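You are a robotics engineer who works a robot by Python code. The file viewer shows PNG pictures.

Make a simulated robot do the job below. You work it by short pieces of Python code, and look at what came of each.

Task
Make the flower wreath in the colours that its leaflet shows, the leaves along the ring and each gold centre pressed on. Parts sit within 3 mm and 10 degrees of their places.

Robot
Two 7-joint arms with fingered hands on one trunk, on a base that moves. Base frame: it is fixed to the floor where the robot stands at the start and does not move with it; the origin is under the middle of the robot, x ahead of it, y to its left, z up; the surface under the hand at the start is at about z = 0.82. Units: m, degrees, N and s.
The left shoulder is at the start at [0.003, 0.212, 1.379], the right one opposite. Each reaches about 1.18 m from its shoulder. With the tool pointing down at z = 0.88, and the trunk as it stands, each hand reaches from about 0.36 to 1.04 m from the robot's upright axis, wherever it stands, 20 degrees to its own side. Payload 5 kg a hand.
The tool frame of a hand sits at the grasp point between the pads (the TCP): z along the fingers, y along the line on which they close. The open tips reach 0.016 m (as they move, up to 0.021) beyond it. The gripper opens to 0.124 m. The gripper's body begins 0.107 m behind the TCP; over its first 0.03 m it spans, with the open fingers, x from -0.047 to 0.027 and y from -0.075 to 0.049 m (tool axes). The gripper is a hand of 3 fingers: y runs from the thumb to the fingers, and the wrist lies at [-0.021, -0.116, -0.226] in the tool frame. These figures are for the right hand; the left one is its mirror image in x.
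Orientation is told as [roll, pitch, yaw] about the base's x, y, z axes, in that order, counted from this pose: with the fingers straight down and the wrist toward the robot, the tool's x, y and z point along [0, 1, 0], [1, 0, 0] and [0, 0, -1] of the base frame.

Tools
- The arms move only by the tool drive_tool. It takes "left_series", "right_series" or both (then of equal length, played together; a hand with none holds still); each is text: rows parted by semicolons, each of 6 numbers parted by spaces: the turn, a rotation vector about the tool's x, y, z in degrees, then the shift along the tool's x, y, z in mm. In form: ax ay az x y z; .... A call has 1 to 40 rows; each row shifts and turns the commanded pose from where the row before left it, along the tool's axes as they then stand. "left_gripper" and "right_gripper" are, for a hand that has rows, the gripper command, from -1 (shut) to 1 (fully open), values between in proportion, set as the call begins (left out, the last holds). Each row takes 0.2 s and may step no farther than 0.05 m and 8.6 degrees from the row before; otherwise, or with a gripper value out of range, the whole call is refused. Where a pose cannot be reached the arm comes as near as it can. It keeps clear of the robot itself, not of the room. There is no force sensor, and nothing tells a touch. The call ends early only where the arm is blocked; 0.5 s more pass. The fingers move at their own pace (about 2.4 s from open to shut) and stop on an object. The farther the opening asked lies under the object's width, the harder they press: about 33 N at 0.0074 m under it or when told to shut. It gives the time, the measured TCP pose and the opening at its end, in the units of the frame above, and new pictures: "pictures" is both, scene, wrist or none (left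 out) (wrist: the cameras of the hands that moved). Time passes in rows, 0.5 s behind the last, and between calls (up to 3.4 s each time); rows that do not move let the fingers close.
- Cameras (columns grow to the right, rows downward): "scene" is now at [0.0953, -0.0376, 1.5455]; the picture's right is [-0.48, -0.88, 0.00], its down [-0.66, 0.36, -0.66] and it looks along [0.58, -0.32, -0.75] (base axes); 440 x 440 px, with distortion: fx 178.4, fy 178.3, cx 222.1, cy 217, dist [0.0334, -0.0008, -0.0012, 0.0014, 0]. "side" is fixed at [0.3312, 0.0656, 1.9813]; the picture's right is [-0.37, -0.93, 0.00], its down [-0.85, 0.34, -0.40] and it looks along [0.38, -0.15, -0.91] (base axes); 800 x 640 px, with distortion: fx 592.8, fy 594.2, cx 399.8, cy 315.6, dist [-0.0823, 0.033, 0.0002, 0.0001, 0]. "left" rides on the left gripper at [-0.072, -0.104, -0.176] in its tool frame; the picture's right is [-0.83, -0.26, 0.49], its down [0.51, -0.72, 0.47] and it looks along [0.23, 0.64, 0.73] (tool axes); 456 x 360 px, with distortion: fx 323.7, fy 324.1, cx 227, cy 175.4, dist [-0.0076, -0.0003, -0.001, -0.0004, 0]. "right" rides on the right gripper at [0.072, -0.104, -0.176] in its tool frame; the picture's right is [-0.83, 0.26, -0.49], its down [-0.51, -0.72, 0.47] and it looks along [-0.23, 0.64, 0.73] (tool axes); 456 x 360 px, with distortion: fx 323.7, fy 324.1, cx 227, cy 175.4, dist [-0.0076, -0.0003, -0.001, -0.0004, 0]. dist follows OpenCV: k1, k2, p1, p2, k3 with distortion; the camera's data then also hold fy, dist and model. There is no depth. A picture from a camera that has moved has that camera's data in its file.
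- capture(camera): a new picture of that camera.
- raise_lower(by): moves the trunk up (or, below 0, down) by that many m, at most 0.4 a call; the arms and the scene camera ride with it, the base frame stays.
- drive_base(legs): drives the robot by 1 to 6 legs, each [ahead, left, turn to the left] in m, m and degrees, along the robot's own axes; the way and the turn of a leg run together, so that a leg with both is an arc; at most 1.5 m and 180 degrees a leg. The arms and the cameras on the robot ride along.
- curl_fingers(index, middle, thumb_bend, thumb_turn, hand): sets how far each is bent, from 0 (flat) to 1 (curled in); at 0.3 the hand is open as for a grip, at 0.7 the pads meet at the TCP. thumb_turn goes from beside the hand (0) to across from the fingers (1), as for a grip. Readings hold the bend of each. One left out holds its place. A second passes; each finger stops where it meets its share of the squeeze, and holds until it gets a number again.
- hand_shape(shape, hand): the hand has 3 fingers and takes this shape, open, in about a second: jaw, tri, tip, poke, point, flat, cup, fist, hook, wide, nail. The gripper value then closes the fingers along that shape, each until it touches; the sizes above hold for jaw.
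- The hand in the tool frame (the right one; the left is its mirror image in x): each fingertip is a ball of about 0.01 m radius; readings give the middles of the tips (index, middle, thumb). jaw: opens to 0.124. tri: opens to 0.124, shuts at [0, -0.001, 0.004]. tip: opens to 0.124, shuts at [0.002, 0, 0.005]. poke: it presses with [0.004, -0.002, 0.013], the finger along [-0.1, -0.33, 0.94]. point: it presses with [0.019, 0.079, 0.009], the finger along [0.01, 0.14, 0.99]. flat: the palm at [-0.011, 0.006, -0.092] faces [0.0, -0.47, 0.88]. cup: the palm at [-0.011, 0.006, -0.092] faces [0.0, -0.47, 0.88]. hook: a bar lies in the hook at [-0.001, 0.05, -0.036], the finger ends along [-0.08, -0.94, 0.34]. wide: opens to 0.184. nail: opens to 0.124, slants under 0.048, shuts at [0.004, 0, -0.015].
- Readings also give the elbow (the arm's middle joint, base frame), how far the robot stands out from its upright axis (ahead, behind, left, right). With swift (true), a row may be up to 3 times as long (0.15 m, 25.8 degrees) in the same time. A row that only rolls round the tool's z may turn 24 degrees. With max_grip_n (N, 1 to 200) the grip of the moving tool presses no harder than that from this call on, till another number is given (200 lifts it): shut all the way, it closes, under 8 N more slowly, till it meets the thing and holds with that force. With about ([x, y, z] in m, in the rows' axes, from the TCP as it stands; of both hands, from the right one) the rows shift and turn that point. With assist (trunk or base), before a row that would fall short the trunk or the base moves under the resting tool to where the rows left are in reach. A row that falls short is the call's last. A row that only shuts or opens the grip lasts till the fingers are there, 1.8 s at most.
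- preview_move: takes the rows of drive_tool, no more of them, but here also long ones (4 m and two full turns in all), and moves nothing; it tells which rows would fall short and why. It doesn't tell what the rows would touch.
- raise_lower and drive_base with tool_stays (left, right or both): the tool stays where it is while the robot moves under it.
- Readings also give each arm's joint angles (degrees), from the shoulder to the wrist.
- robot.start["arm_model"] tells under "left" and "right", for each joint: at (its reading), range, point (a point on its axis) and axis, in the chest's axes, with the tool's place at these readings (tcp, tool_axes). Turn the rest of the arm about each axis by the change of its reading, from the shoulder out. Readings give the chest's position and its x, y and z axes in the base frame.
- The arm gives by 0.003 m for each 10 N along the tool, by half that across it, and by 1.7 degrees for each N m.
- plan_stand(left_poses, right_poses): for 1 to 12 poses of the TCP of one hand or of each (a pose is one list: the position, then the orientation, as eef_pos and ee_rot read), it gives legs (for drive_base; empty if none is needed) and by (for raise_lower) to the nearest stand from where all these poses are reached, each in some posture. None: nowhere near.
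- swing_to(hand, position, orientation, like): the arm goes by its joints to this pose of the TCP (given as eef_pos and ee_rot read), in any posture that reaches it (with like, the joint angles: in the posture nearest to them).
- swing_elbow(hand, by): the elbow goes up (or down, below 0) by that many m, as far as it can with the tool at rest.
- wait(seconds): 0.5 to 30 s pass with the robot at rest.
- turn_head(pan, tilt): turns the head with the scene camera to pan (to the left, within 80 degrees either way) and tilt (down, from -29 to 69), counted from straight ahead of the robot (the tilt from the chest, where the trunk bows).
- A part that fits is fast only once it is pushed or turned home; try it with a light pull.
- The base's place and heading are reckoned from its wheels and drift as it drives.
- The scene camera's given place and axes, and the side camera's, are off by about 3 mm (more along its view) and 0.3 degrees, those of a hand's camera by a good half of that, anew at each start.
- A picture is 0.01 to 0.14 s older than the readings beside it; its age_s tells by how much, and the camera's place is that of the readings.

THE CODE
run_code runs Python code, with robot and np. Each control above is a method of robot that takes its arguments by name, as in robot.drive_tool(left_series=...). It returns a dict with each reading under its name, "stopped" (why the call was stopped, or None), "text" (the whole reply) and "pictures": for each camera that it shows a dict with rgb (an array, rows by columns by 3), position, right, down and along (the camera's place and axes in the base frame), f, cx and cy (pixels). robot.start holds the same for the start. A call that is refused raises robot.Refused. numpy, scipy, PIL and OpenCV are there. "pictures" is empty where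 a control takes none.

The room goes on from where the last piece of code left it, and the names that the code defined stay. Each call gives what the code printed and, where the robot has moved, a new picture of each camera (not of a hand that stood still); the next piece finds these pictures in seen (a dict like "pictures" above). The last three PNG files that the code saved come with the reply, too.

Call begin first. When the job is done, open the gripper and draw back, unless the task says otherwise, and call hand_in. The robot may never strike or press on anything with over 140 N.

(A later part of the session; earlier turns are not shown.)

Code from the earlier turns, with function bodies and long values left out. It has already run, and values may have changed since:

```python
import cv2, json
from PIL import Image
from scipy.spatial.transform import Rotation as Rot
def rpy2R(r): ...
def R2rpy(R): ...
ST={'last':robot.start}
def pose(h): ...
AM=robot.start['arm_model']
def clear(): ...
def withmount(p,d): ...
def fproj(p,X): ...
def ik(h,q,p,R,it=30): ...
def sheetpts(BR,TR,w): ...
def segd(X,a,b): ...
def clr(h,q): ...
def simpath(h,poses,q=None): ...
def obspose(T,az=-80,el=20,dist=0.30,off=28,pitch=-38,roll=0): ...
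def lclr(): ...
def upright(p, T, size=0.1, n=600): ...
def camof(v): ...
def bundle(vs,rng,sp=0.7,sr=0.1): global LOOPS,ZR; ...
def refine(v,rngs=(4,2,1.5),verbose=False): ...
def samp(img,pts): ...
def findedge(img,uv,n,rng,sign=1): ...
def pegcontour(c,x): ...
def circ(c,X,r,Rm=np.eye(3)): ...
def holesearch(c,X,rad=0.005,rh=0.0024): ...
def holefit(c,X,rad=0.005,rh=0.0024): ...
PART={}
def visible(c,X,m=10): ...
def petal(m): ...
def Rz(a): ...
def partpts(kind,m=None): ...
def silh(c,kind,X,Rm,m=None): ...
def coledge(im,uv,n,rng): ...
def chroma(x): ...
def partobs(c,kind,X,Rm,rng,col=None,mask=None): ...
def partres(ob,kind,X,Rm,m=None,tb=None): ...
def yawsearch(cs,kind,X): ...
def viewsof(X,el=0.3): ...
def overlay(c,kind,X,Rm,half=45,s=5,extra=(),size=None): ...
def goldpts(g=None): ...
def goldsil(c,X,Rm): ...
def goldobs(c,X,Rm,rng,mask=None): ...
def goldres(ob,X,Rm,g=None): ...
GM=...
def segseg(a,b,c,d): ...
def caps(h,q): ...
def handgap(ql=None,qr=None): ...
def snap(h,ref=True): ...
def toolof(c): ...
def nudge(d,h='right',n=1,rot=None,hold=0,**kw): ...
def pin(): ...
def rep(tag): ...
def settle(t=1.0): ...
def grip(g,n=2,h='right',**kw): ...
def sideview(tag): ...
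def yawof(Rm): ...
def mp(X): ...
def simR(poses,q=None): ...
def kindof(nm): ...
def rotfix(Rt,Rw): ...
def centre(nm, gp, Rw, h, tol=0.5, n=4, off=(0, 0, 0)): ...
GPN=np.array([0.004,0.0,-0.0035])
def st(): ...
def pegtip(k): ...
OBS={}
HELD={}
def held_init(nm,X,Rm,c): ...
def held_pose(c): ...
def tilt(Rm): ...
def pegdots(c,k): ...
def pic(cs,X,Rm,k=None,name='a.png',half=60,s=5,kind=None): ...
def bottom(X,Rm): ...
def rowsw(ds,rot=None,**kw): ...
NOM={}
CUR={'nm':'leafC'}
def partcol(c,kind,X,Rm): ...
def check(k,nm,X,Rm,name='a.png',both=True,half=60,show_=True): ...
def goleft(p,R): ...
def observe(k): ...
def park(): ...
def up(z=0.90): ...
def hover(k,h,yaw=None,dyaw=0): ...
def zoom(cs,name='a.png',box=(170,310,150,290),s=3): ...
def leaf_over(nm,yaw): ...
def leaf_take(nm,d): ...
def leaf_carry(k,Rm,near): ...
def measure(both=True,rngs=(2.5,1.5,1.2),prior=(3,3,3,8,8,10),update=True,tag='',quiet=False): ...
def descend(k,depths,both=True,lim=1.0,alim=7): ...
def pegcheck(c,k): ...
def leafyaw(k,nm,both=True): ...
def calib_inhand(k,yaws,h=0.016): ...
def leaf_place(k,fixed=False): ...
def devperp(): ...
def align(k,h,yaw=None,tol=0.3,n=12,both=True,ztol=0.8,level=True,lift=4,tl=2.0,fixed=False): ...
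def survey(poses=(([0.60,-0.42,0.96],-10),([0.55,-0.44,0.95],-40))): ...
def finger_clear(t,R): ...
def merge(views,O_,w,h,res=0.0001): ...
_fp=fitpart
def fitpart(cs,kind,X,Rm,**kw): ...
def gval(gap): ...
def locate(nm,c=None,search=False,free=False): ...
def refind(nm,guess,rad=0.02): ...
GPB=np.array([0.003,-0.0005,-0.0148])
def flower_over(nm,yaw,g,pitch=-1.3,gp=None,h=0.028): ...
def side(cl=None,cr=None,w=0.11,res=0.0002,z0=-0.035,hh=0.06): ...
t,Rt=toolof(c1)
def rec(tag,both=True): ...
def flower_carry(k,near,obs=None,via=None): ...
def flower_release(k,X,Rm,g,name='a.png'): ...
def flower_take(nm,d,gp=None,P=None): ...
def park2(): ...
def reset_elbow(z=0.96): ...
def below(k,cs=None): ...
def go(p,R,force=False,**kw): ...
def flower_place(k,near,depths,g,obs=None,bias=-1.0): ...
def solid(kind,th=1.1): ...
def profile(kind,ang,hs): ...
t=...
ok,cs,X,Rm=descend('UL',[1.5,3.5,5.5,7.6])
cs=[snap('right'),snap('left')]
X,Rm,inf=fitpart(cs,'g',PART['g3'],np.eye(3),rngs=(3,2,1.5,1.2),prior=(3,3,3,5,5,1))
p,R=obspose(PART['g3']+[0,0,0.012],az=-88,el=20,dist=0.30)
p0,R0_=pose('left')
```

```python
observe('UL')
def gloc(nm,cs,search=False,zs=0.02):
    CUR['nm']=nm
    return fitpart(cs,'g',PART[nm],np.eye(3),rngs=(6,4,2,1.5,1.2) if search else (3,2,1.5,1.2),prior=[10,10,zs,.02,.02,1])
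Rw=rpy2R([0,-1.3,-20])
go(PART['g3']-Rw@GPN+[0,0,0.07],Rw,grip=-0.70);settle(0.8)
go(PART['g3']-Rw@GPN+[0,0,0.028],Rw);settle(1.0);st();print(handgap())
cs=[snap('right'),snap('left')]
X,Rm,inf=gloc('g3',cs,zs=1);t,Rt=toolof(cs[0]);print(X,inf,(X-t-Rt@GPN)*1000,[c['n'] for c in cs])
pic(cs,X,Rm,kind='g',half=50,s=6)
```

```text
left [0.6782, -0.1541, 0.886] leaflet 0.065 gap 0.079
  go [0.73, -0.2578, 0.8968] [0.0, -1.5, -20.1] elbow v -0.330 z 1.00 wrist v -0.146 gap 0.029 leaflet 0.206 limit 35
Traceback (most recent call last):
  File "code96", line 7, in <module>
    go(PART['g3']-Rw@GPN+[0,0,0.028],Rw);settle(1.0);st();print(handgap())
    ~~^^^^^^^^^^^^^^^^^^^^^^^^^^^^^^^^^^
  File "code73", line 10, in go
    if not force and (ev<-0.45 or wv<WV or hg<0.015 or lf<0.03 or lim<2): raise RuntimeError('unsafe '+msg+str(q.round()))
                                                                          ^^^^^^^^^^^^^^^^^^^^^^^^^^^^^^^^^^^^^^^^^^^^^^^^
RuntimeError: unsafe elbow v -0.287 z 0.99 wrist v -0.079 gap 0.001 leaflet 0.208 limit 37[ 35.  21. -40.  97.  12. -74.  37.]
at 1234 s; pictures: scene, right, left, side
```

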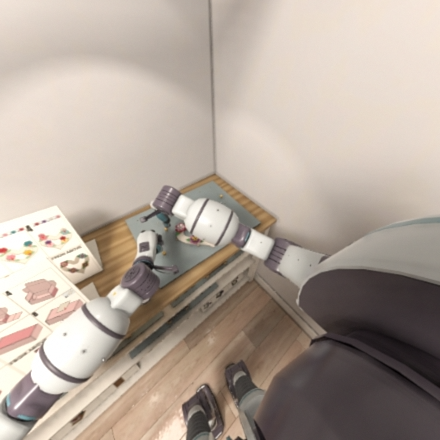

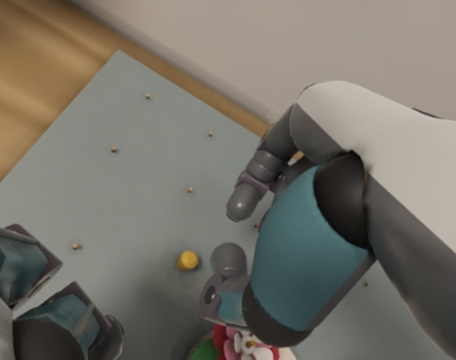

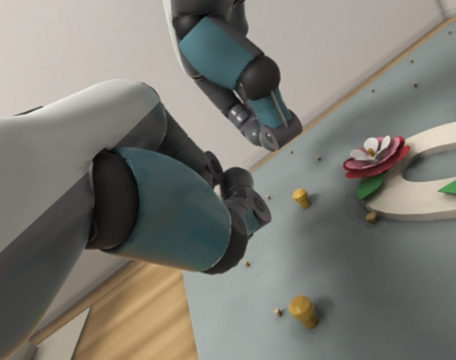

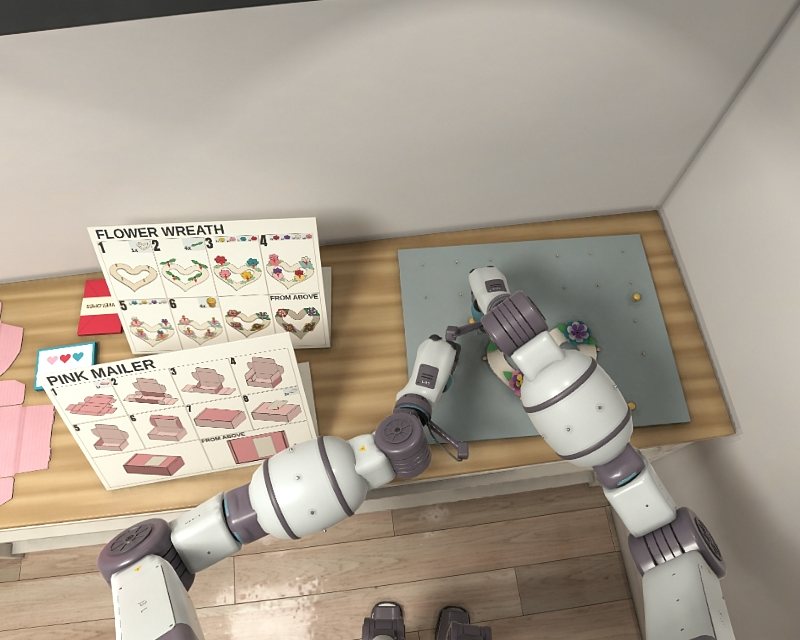

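```python
qr=ik('right',np.array(ST['last']['right_joint angles']),PART['g3']-Rw@GPN+[0,0,0.012],Rw)
ql0=np.array(ST['last']['left_joint angles'])
for az in (-50,-60,-70):
  for dist in (0.33,0.37):
    for off in (18,28):
        p,R=obspose(PART['g3']+[0,0,0.015],az=az,el=20,dist=dist,off=off,pitch=-33)
        q=ik('left',ql0,p,R)
        print(az,dist,off,p.round(3),np.round(R2rpy(R)),handgap(q,qr),clr('left',q)['leaflet'],q.round())
```

```text
-50 0.33 18 [ 0.712 -0.097  0.865] [ -0. -33. -46.] 0.053 -0.003 [ 30.  46. -60. 114. -23. -39.  73.]
-50 0.33 28 [ 0.724 -0.064  0.865] [ -0. -33. -36.] 0.078 0.009 [ 26.  46. -57. 115. -27. -48.  77.]
-50 0.37 18 [ 0.688 -0.068  0.879] [ -0. -33. -46.] 0.065 0.012 [ 27.  50. -60. 119. -24. -40.  74.]
-50 0.37 28 [ 0.699 -0.035  0.879] [ -0. -33. -36.] 0.093 0.003 [ 23.  50. -57. 121. -28. -50.  78.]
-60 0.33 18 [ 0.739 -0.095  0.865] [  0. -33. -56.] 0.071 -0.058 [ 36.  50. -63. 108. -16. -24.  70.]
-60 0.33 28 [ 0.756 -0.066  0.865] [ -0. -33. -46.] 0.097 -0.043 [ 31.  49. -59. 111. -21. -33.  74.]
-60 0.37 18 [ 0.721 -0.063  0.879] [  0. -33. -56.] 0.082 -0.04 [ 33.  54. -62. 113. -17. -25.  71.]
-60 0.37 28 [ 0.738 -0.033  0.879] [ -0. -33. -46.] 0.11 -0.043 [ 28.  54. -57. 115. -22. -34.  76.]
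-70 0.33 18 [ 0.767 -0.099  0.865] [  0. -33. -66.] 0.086 -0.098 [ 45.  51. -71. 101.  -8. -10.  65.]
-70 0.33 28 [ 0.788 -0.073  0.865] [  0. -33. -56.] 0.117 -0.09 [ 38.  51. -63. 104. -13. -18.  70.]
-70 0.37 18 [ 0.754 -0.064  0.879] [  0. -33. -66.] 0.101 -0.077 [ 43.  56. -69. 106.  -9.  -9.  67.]
-70 0.37 28 [ 0.776 -0.037  0.879] [  0. -33. -56.] 0.13 -0.063 [ 35.  56. -61. 108. -14. -18.  72.]
at 1234 s; pictures: none, as the robot has not moved
```

```python
for az in (-36,-42,-48):
  for dist in (0.33,0.37):
    for off,el,pit in ((18,22,-33),(24,22,-33),(18,26,-28)):
        p,R=obspose(PART['g3']+[0,0,0.015],az=az,el=el,dist=dist,off=off,pitch=pit)
        q=ik('left',ql0,p,R)
        print(az,dist,off,el,p.round(3),np.round(R2rpy(R)),handgap(q,qr),clr('left',q)['leaflet'],q.round())
print(np.array(AM['left']['range']).T)
```

```text
-36 0.33 18 22 [ 0.678 -0.109  0.876] [  0. -33. -32.] 0.025 0.069 [ 25.  38. -59. 118. -30. -59.  74.]
-36 0.33 24 22 [ 0.681 -0.088  0.876] [ -0. -33. -26.] 0.04 0.077 [ 23.  38. -58. 119. -32. -65.  76.]
-36 0.33 18 26 [ 0.679 -0.109  0.881] [  0. -28. -32.] 0.017 0.069 [ 28.  39. -59. 119. -21. -62.  70.]
-36 0.37 18 22 [ 0.648 -0.087  0.891] [  0. -33. -32.] 0.041 0.083 [ 23.  41. -59. 123. -31. -62.  74.]
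-36 0.37 24 22 [ 0.651 -0.066  0.891] [ -0. -33. -26.] 0.057 0.074 [ 21.  40. -58. 124. -33. -67.  76.]
-36 0.37 18 26 [ 0.649 -0.088  0.899] [  0. -28. -32.] 0.031 0.085 [ 26.  41. -59. 125. -22. -65.  70.]
-42 0.33 18 22 [ 0.694 -0.104  0.876] [  0. -33. -38.] 0.033 0.042 [ 27.  42. -59. 117. -26. -51.  74.]
-42 0.33 24 22 [ 0.698 -0.084  0.876] [  0. -33. -32.] 0.048 0.05 [ 25.  42. -58. 118. -28. -56.  75.]
-42 0.33 18 26 [ 0.694 -0.105  0.881] [  0. -28. -38.] 0.026 0.044 [ 30.  42. -60. 118. -17. -54.  69.]
-42 0.37 18 22 [ 0.666 -0.079  0.891] [  0. -33. -38.] 0.047 0.054 [ 25.  45. -59. 122. -27. -53.  74.]
-42 0.37 24 22 [ 0.671 -0.059  0.891] [  0. -33. -32.] 0.063 0.047 [ 22.  45. -58. 123. -29. -59.  76.]
-42 0.37 18 26 [ 0.667 -0.081  0.899] [  0. -28. -38.] 0.037 0.059 [ 28.  45. -60. 124. -17. -57.  69.]
-48 0.33 18 22 [ 0.709 -0.1    0.876] [  0. -33. -44.] 0.043 0.012 [ 30.  45. -60. 115. -22. -42.  73.]
-48 0.33 24 22 [ 0.716 -0.081  0.876] [  0. -33. -38.] 0.058 0.019 [ 27.  45. -58. 116. -25. -48.  75.]
-48 0.33 18 26 [ 0.709 -0.101  0.881] [  0. -28. -44.] 0.036 0.016 [ 33.  46. -62. 116. -12. -46.  67.]
-48 0.37 18 22 [ 0.685 -0.073  0.891] [  0. -33. -44.] 0.054 0.025 [ 27.  49. -59. 121. -23. -44.  73.]
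-48 0.37 24 22 [ 0.691 -0.053  0.891] [  0. -33. -38.] 0.071 0.019 [ 25.  49. -58. 122. -26. -50.  76.]
-48 0.37 18 26 [ 0.685 -0.075  0.899] [  0. -28. -44.] 0.046 0.03 [ 31.  49. -61. 122. -13. -48.  68.]
[[ -66.  -23. -147.    2. -164. -115. -172.]
 [ 170.  147.  147.  144.  164.  115.  172.]]
at 1234 s; pictures: none, as the robot has not moved
```

```python
OBS['g3']=obspose(PART['g3']+[0,0,0.015],az=-42,el=22,dist=0.37,off=18,pitch=-33)
observe('g3')
go(PART['g3']-Rw@GPN+[0,0,0.028],Rw);settle(1.0);st();print(handgap())
cs=[snap('right'),snap('left')]
X,Rm,inf=gloc('g3',cs,zs=1);t,Rt=toolof(cs[0]);print(X,inf,(X-t-Rt@GPN)*1000,[c['n'] for c in cs])
pic(cs,X,Rm,kind='g',half=50,s=6)
```

```text
left [0.6659, -0.0778, 0.8894] leaflet 0.054 gap 0.08
  pos [0.7326, -0.2547, 0.8536] [0.1, -1.5, -20.2] open 18.8 idx [  4.9  20.1 -13.5] thb [  2.5 -20.9 -16.2]
0.054
[ 0.7341 -0.254   0.8265] {'n': [15, 57], 'med': 0.11, 'sd': array([0.13, 0.11, 0.11, 0.02, 0.02, 1.  ])} [ -0.16    -3.1108 -29.7631] [0, 60]
at 1240 s; pictures: scene, right, left, side, a.png
```

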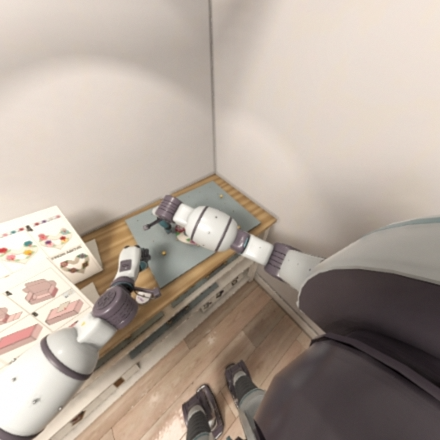

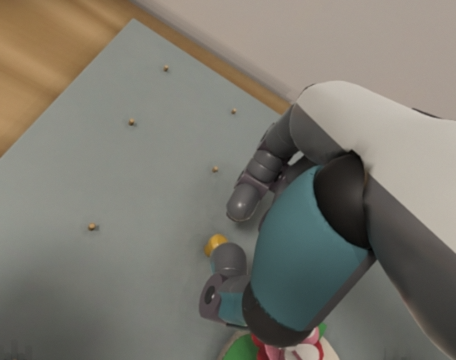

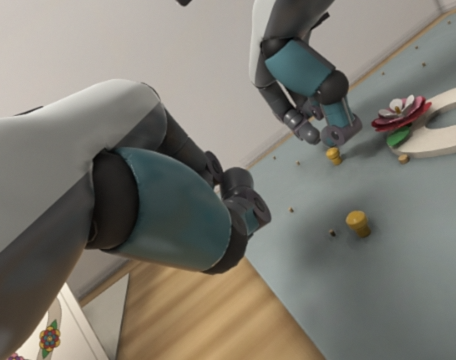

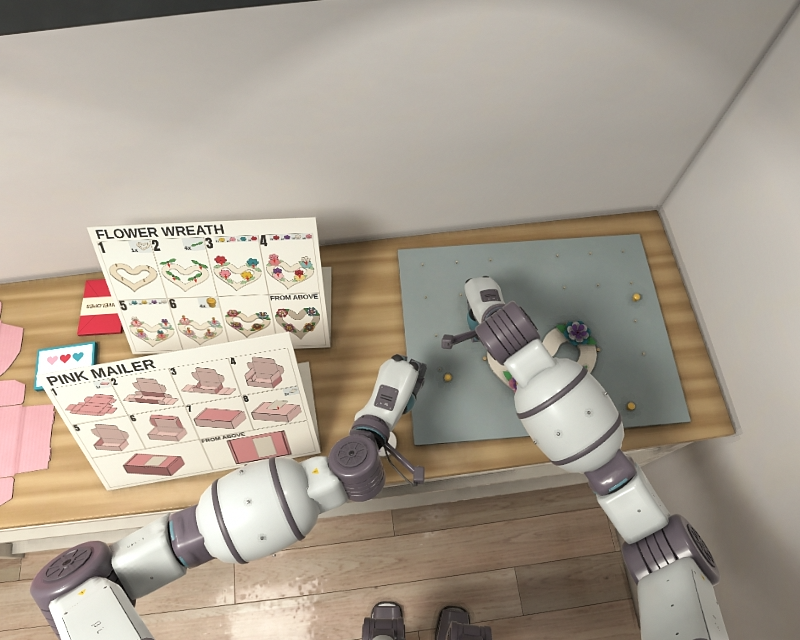

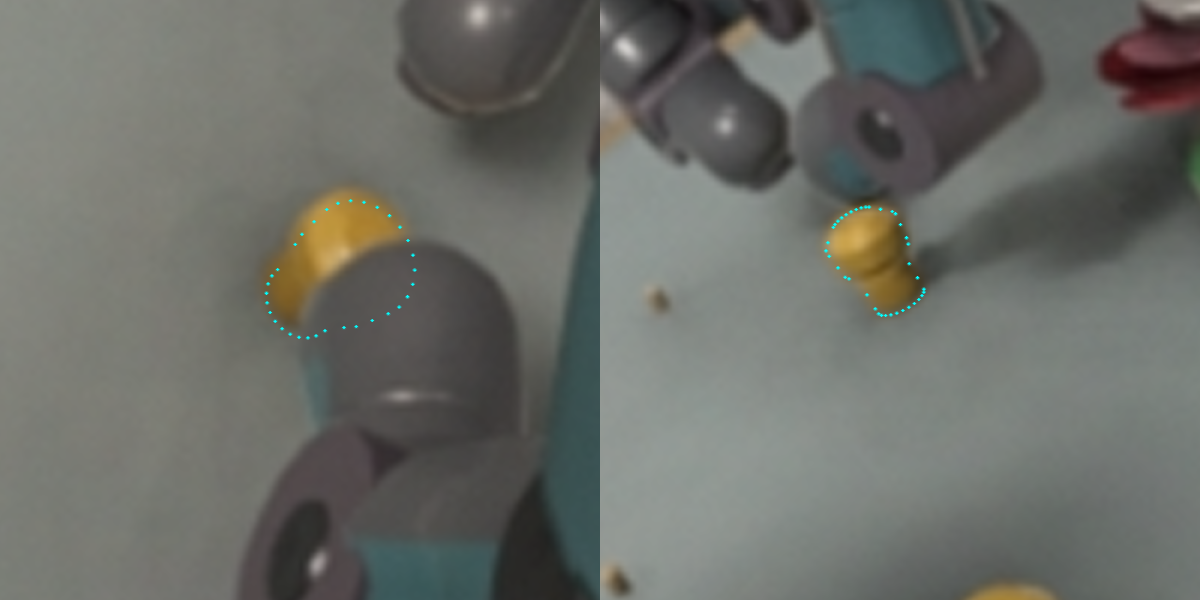

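```python
def gpic(cs,Xs,name='a.png',half=50,s=6,k=None,Rm=np.eye(3),tl=None):
    ims=[];t,Rt=tl or toolof(cs[0]);f=np.array(ST['last']['right_fingertips'])[[0,2]]@Rt.T+t
    for c,X in zip(cs,Xs):
        ex=[(goldsil(c,X,Rm)[::2,3:5],(0,255,255))]
        for b in f:
            a=b-c['position'];a/=np.linalg.norm(a);e1=np.cross(a,[0,0,1]);e1/=np.linalg.norm(e1);e2=np.cross(a,e1)
            th=np.linspace(0,2*np.pi,30);ex.append((fproj(c,b+0.01*(np.outer(np.cos(th),e1)+np.outer(np.sin(th),e2))),(255,0,255)))
        if k: ex.append(pegdots(c,k))
        ims.append(overlay(c,'g',X,Rm,half,s,extra=ex))
    Image.fromarray(np.hstack(ims)).save(name)
Xr,_,inf=gloc('g3',cs[:1]);print(Xr,inf,(Xr-t-Rt@GPN)*1000)
Xl,_,inf=gloc('g3',cs[1:]);print(Xl,inf,(Xl-t-Rt@GPN)*1000)
gpic(cs,[Xr,Xl])
```

```text
[ 0.7346 -0.2528  0.828 ] {'n': [29], 'med': 0.12, 'sd': array([0.06, 0.07, 0.02, 0.02, 0.02, 1.  ])} [  0.2768  -1.8524 -28.2422]
[ 0.7313 -0.2517  0.828 ] {'n': [57], 'med': 0.1, 'sd': array([0.13, 0.12, 0.02, 0.02, 0.02, 1.  ])} [ -2.976   -0.7428 -28.2427]
at 1240 s; pictures: a.png
```

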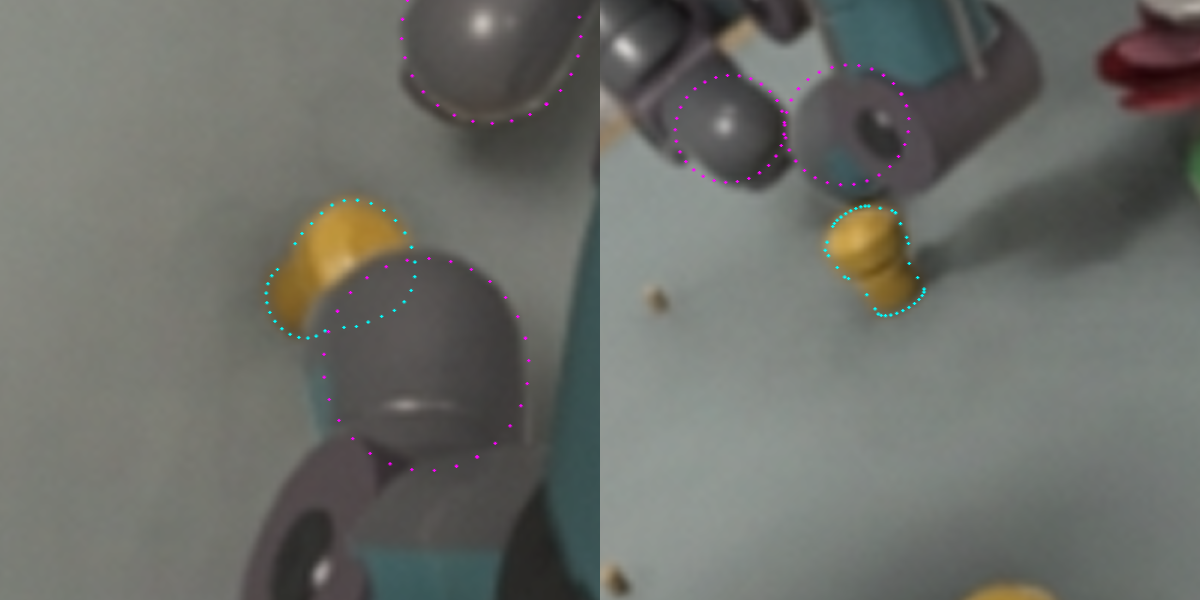

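```python
PART['g3']=Xr
def goff(nm,h):
    c=snap('right');X,_,inf=gloc(nm,[c]);t,Rt=toolof(c);d=(X+[0,0,h/1000]-t-Rt@GPN)*1000
    print('  to go',d.round(2),inf['n'],inf['med'],'ring',c['n']);return c,X,d
nudge([0.3,-1.8,-11],n=3);settle(0.8)
c,X,d=goff('g3',12.5)
nudge([d[0]*.7,d[1]*.7,d[2]+0.3],n=2);settle(0.8)
c,X,d=goff('g3',12.5);st()
cs=[c,snap('left')];Xl,_,inf=gloc('g3',cs[1:]);gpic(cs,[X,Xl],half=40,s=8)
```

```text
to go [-0.61 -0.82 -5.06] [28] 0.17 ring 0
  to go [-0.5  -0.77 -0.1 ] [25] 0.17 ring 0
  pos [0.7339, -0.2571, 0.8372] [0.0, -1.5, -20.1] open 18.8 idx [  4.9  20.1 -13.5] thb [  2.5 -20.9 -16.2]
at 1243 s; pictures: scene, right, side, a.png
```

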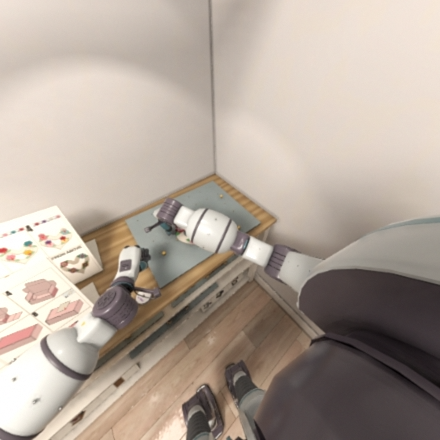

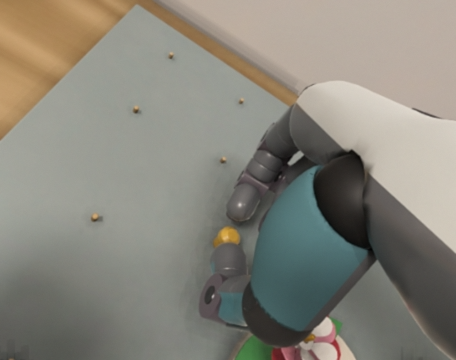

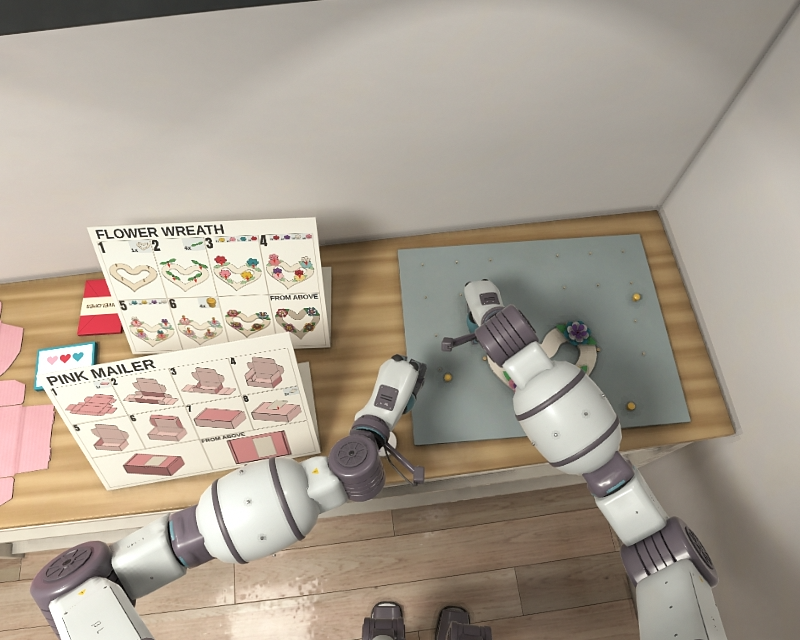

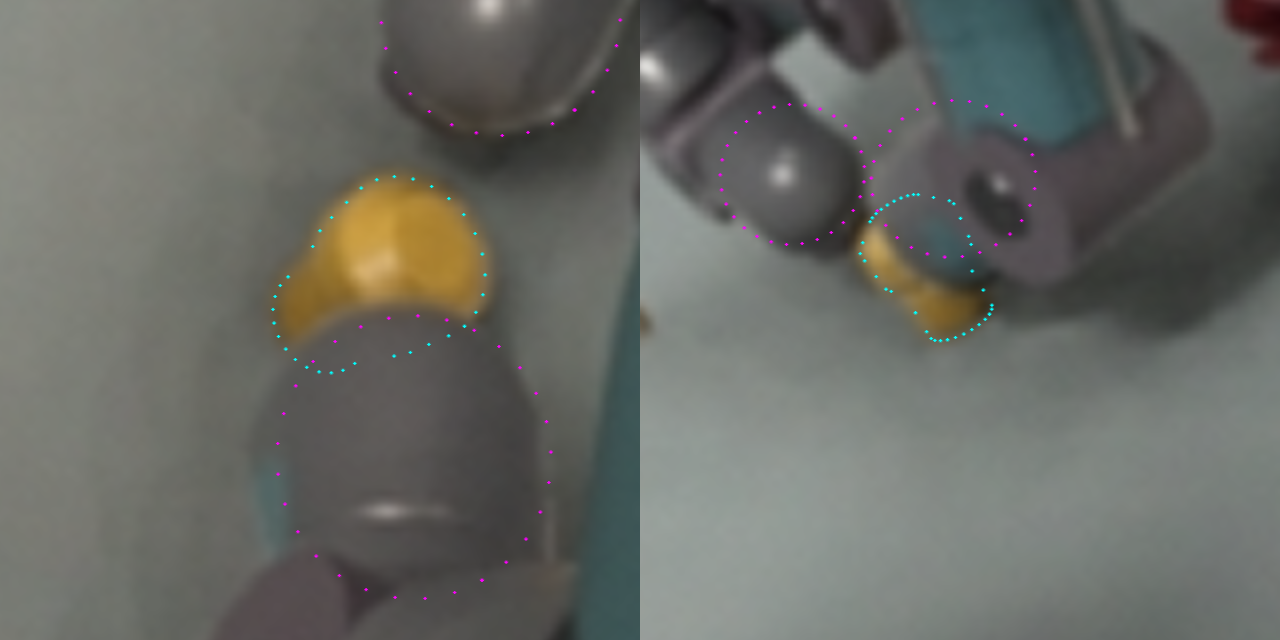

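```python
nudge([-0.4,-0.6,0]);settle(0.6)
c1,X,d=goff('g3',12.5);held_init('g3',X,np.eye(3),c1)
grip(-0.82,2,max_grip_n=4);st();grip(-1,3,max_grip_n=4);settle(1);st()
c,X,d=goff('g3',12.5)
cs=[c,snap('left')];Xl,_,inf=gloc('g3',cs[1:]);gpic(cs,[X,Xl],half=40,s=8)
```

```text
to go [ 0.15 -0.03  1.54] [28] 0.18 ring 0
  pos [0.733, -0.2552, 0.8348] [-0.1, -1.5, -20.0] open 12.0 idx [  4.7  15.7 -14. ] thb [  3.  -16.  -16.6]
  pos [0.733, -0.2553, 0.8348] [0.0, -1.6, -20.1] open 6.8 idx [  6.2  12.5 -13.4] thb [  2.8 -14.7 -16.9]
  to go [-0.5   0.37  1.54] [20] 0.16 ring 0
at 1248 s; pictures: scene, right, side, a.png
```

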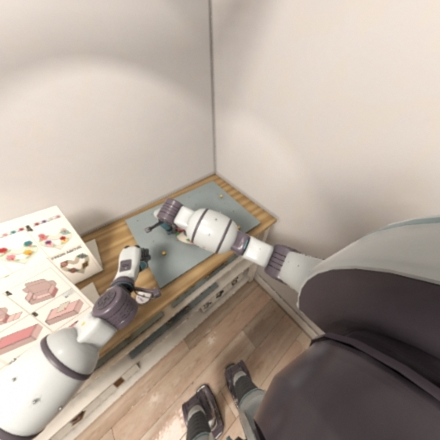

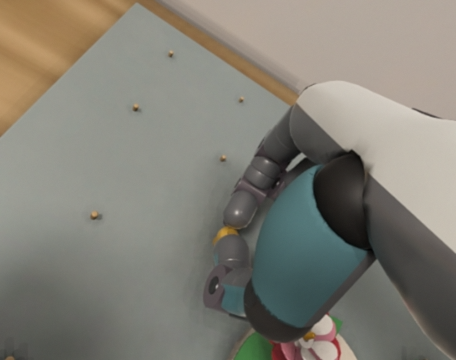

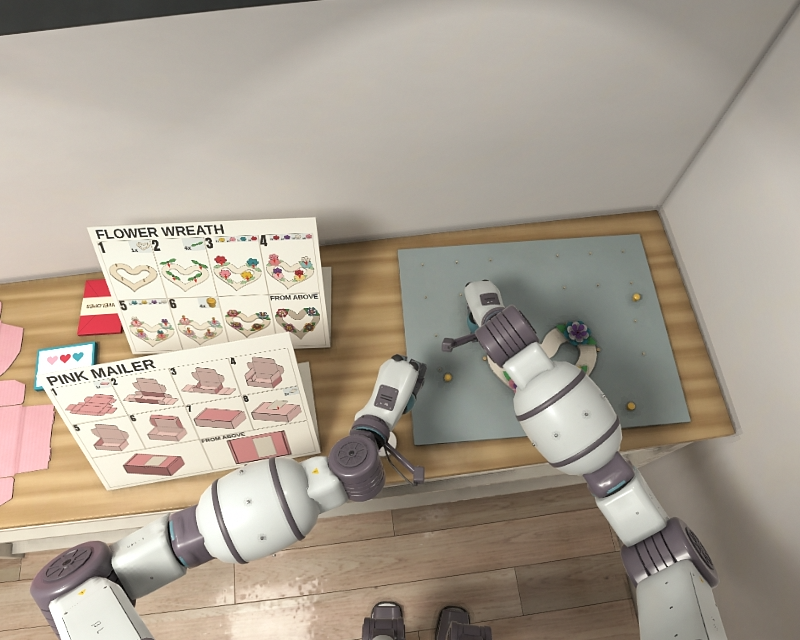

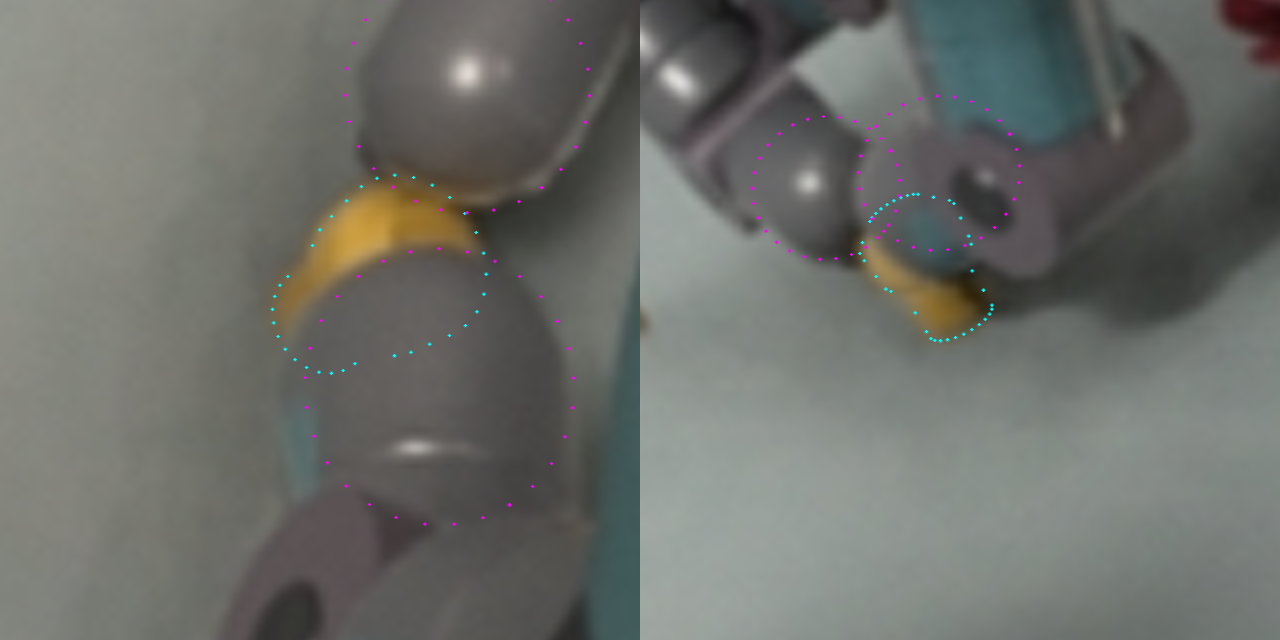

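```python
ims=[]
def crop(c,u,half=30,s=7):
    M=np.array([[s,0,-(u[0]-half)*s],[0,s,-(u[1]-half)*s]]);return cv2.warpAffine(c['rgb'],M,(2*half*s,2*half*s),flags=cv2.INTER_CUBIC)
for dz in (3,9):
    nudge([0,0,dz],n=3);settle(0.8);st()
    cs=[snap('right'),snap('left')];X,Rm=held_pose(cs[0])
    ims.append(np.vstack([crop(c,fproj(c,X+[0,0,0.008])) for c in cs]))
Image.fromarray(np.hstack(ims)).save('a.png')
```

```text
pos [0.7314, -0.2569, 0.8386] [0.0, -1.6, -20.1] open 6.8 idx [  6.2  12.5 -13.4] thb [  2.8 -14.7 -16.9]
  pos [0.7322, -0.2557, 0.8469] [0.0, -1.5, -20.1] open 6.8 idx [  6.2  12.5 -13.4] thb [  2.8 -14.7 -16.9]
at 1252 s; pictures: scene, right, side, a.png
```

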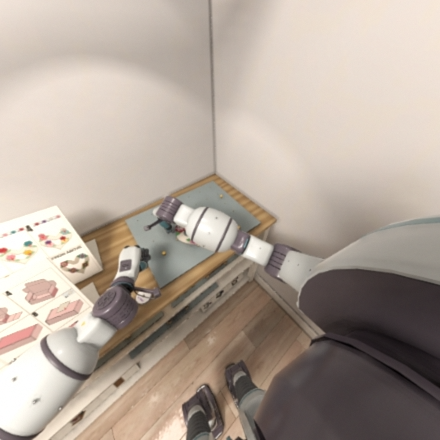

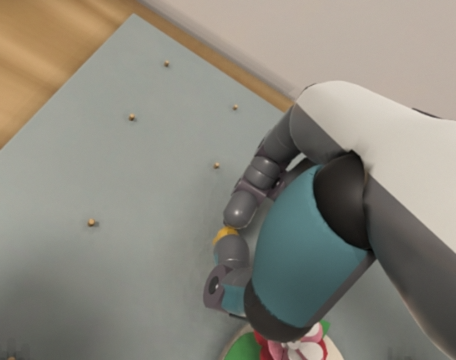

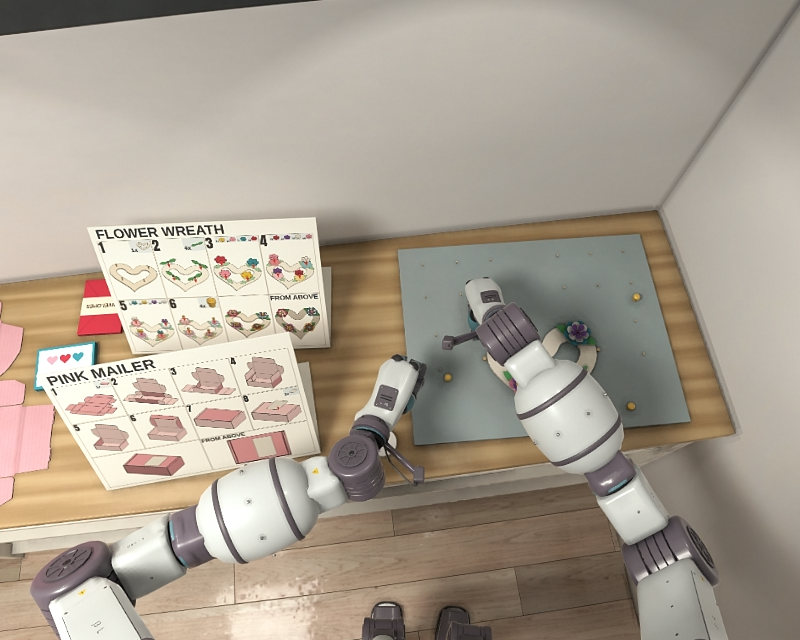

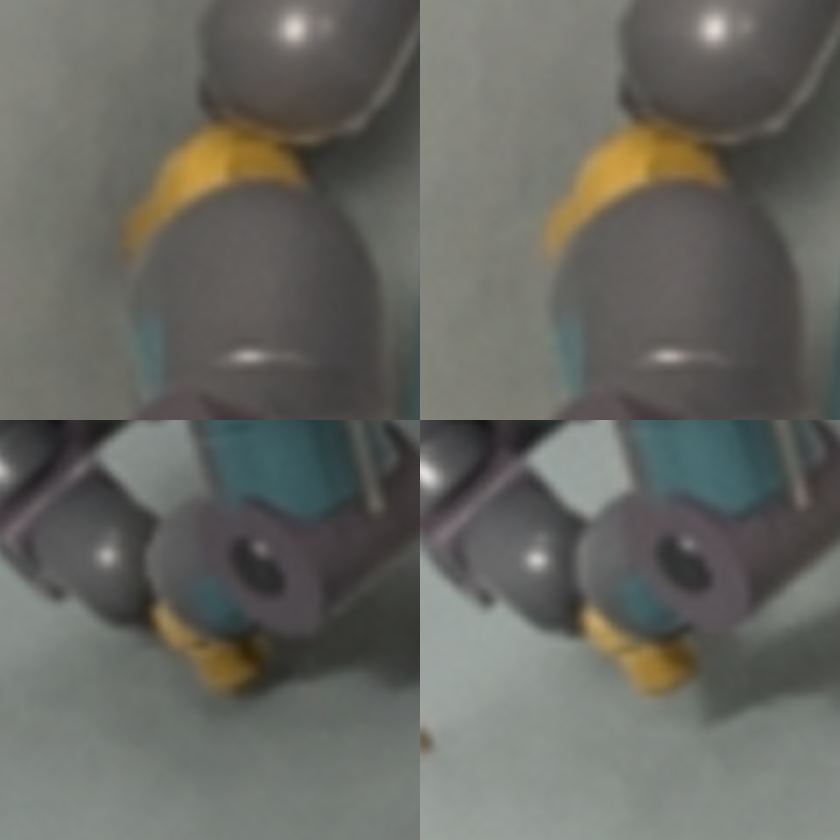

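```python
up(0.91);park2()
hover('UR',0.04,yaw=-15);print(clear());observe('UR')
GV=[]
def gviews(k,yaws,h=0.014):
    out=[]
    for y in yaws:
        hover(k,h,yaw=y);settle()
        cs=[snap('right'),snap('left')];out.append((cs,np.array(ST['last']['right_fingertips'])));print(y,[c['n'] for c in cs],ST['last']['right_opening'],handgap(),clear())
    return out
GV=gviews('UR',(-35,-15,5))
Image.fromarray(np.hstack([np.vstack([crop(c,fproj(c,held_pose(cs[0])[0]+[0,0,0.004])) for c in cs]) for cs,f in GV])).save('a.png')
```

```text
parked [0.512, -0.0008, 0.9215]
elbow v -0.415 z 1.052, wrist v -0.300
  left [0.651, -0.2827, 0.9014] leaflet 0.044 gap 0.1
-35 [120, 152] 0.0066 0.059 elbow v -0.379 z 1.020, wrist v -0.256
-15 [127, 148] 0.0062 0.091 elbow v -0.411 z 1.048, wrist v -0.297
  go [0.627, -0.4473, 0.8794] [0.2, 0.1, 5.0] elbow v -0.434 z 1.07 wrist v -0.337 gap 0.092 leaflet 0.433 limit 43
5 [128, 153] 0.0062 0.095 elbow v -0.436 z 1.072, wrist v -0.339
at 1270 s; pictures: scene, right, left, side, a.png
```

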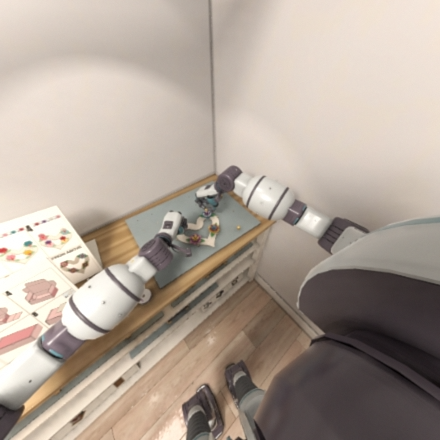

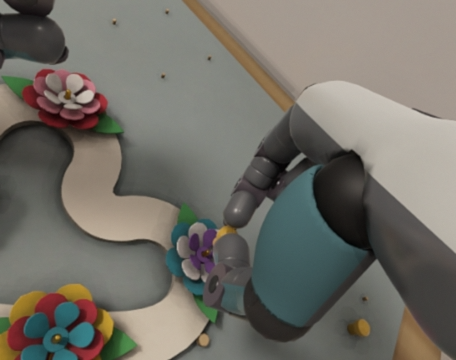

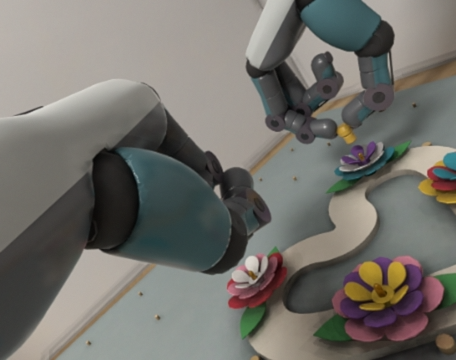

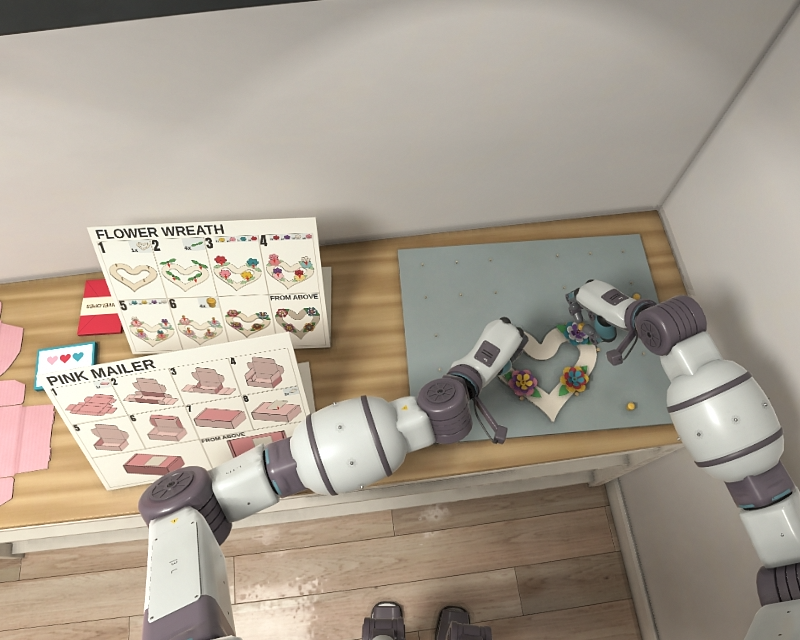

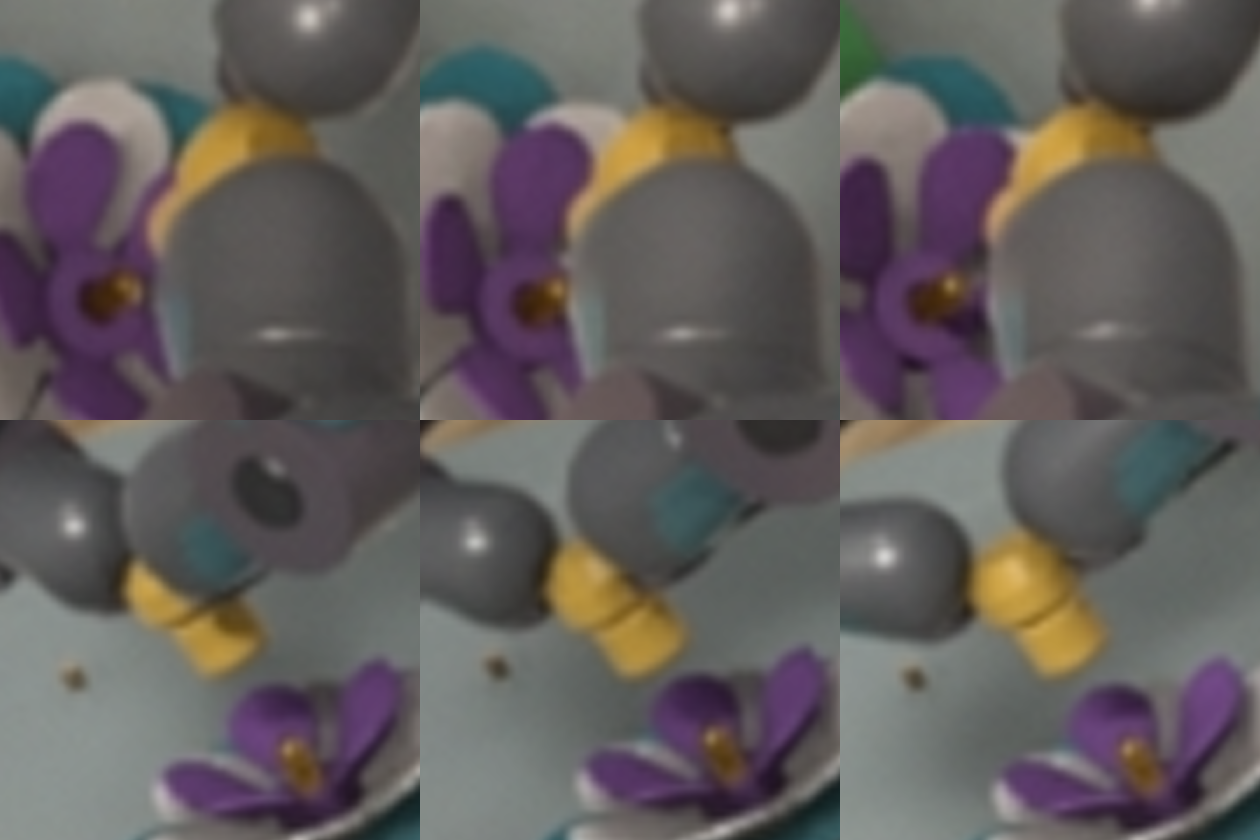

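```python
print(GV[0][0][1].keys())
def xcam(c,t,Rt,t2,Rt2):
    A=Rt2@Rt.T;d=dict(c);d['position']=t2+A@(c['position']-t)
    for k in ('right','down','along'): d[k]=A@np.array(c[k])
    return d
def ballmask(c,t,Rt,f,X):
    m=np.zeros((360,456),np.uint8)
    for i,r in ((0,0.0112),(2,0.0125)):
        b=t+Rt@f[i];dist=np.linalg.norm(b-c['position'])
        u=fproj(c,b);cv2.circle(m,(int(round(u[0])),int(round(u[1]))),int(round(324*r/dist/ (((b-c['position'])@c['along'])/dist)))+1,1,-1)
    return m
def gjoint(GV,X=None,Rm=None,rngs=(3,2,1.5,1.2),prior=(3,3,3,8,8,1),useR=True):
    t2,Rt2=toolof(GV[-1][0][0]);cs=[];ms=[]
    if X is None: X,Rm=held_pose(GV[-1][0][0])
    for (cr,cl),f in GV:
        t,Rt=toolof(cr)
        for c in ([cr,cl] if useR else [cl]):
            cs.append(xcam(c,t,Rt,t2,Rt2));ms.append(ballmask(c,t,Rt,f,X))
    X,Rm,inf=_fp(cs,'g',X,Rm,rngs=rngs,prior=prior,masks=ms)
    return cs,ms,X,Rm,inf,(X-t2)@Rt2,Rt2.T@Rm
cs,ms,X,Rm,inf,p,Rh=gjoint(GV);print(p*1000,tilt(Rm),inf)
_,_,X2,Rm2,inf,p2,_=gjoint(GV,useR=False);print(p2*1000,tilt(Rm2),inf)
def gshow(cs,ms,X,Rm,half=22,s=8):
    ims=[overlay(c,'g',X,Rm,half,s,extra=[(goldsil(c,X,Rm)[::2,3:5],(0,255,255)),(goldobs(c,X,Rm,1.2,m)[2],(255,0,0))]) for c,m in zip(cs,ms)]
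    return np.vstack([np.hstack(ims[0::2]),np.hstack(ims[1::2])])
Image.fromarray(gshow(cs,ms,X,Rm)).save('a.png')
```

```text
dict_keys(['position', 'right', 'down', 'along', 'f', 'cx', 'cy', 'fy', 'dist', 'model', 'age_s', 'rgb', 'hand', 'tcp', 'Rt', 'd', 'n'])
[ 3.3877 -0.7727  7.5527] [3.1814 3.6261] {'n': [11, 32, 6, 31, 5, 34], 'med': 0.16, 'sd': array([0.13, 0.09, 0.07, 0.51, 1.09, 1.  ])}
[ 3.1067 -0.7273  7.7164] [5.1068 3.3518] {'n': [31, 34, 35], 'med': 0.16, 'sd': array([0.17, 0.15, 0.09, 0.97, 1.24, 1.  ])}
at 1270 s; pictures: a.png
```

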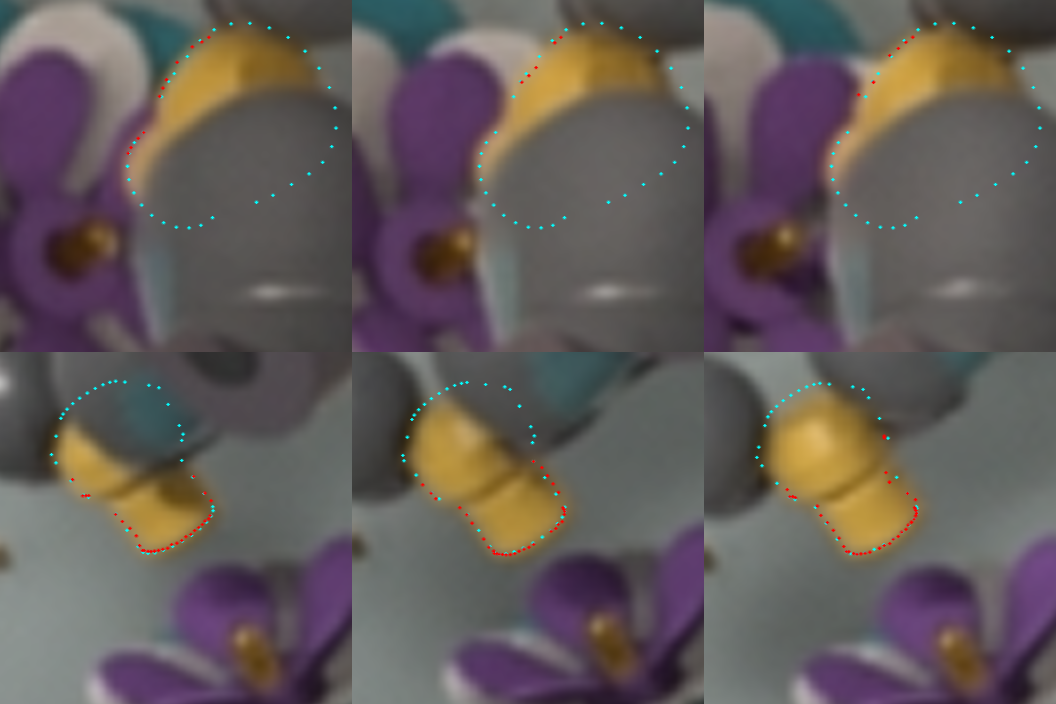

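```python
def ballmask(c,t,Rt,f,X):
    m=np.zeros((360,456),np.uint8);dg=np.linalg.norm(X+[0,0,0.014]-c['position'])
    for i,r in ((0,0.0108),(2,0.0120)):
        b=t+Rt@f[i];dist=np.linalg.norm(b-c['position'])
        if dist>dg-0.005: r-=0.0015
        a=(b-c['position'])/dist;e1=np.cross(a,[0,0,1]);e1/=np.linalg.norm(e1);e2=np.cross(a,e1);th=np.linspace(0,2*np.pi,30)
        cv2.fillPoly(m,[np.round(fproj(c,b+r*(np.outer(np.cos(th),e1)+np.outer(np.sin(th),e2)))).astype(np.int32)],1)
    return m
cs,ms,X,Rm,inf,p,Rh=gjoint(GV);print(p*1000,tilt(Rm),inf)
HELD['p'],HELD['R']=p,Rh
def levelR(yaw):
    R=rpy2R([0,0,yaw]);a=(R@HELD['R'])[:,2];v=np.cross(a,[0,0,1.]);v*=np.arcsin(np.linalg.norm(v))/max(1e-9,np.linalg.norm(v))
    return Rot.from_rotvec(v).as_matrix()@R
def ghover(k,h,yaw):
    R=levelR(yaw);return go(pegtip(k)+[0,0,h]-R@HELD['p'],R)
def gviews(k,yaws,h=0.014):
    out=[]
    for y in yaws:
        ghover(k,h,y);settle()
        cs=[snap('right'),snap('left')];out.append((cs,np.array(ST['last']['right_fingertips'])));print(y,[c['n'] for c in cs],ST['last']['right_opening'],handgap(),clear())
    return out
GV=gviews('UR',(-40,-18,3))
cs,ms,X,Rm,inf,p,Rh=gjoint(GV);print(p*1000,tilt(Rm),inf)
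_,_,X2,Rm2,inf,p2,_=gjoint(GV,useR=False);print(p2*1000,tilt(Rm2),inf)
Image.fromarray(gshow(cs,ms,X,Rm)).save('a.png');st()
```

```text
[ 3.3369 -0.4444  7.3557] [-3.853   5.2149] {'n': [13, 27, 12, 29, 11, 31], 'med': 0.15, 'sd': array([0.12, 0.09, 0.07, 0.47, 0.74, 1.  ])}
  go [0.6258, -0.4468, 0.8781] [5.7, 3.1, -40.0] elbow v -0.432 z 1.02 wrist v -0.333 gap 0.075 leaflet 0.411 limit 38
-40 [116, 157] 0.0053 0.073 elbow v -0.378 z 1.019, wrist v -0.272
-18 [125, 151] 0.005 0.101 elbow v -0.412 z 1.049, wrist v -0.316
  go [0.628, -0.4458, 0.8784] [5.6, 3.5, 3.2] elbow v -0.427 z 1.07 wrist v -0.351 gap 0.098 leaflet 0.444 limit 46
3 [125, 151] 0.0058 0.098 elbow v -0.426 z 1.069, wrist v -0.350
[2.5831 0.0485 7.9074] [-2.0099  3.0689] {'n': [11, 23, 8, 29, 7, 40], 'med': 0.14, 'sd': array([0.15, 0.14, 0.07, 0.69, 0.8 , 1.  ])}
[ 2.4312 -0.0043  8.1006] [1.7656 2.2187] {'n': [31, 28, 37], 'med': 0.11, 'sd': array([0.15, 0.13, 0.08, 0.9 , 1.16, 1.  ])}
  pos [0.6279, -0.446, 0.8787] [5.7, 3.6, 3.1] open 5.8 idx [  6.   11.7 -14.3] thb [  2.7 -14.  -16.5]
at 1276 s; pictures: scene, right, side, a.png
```

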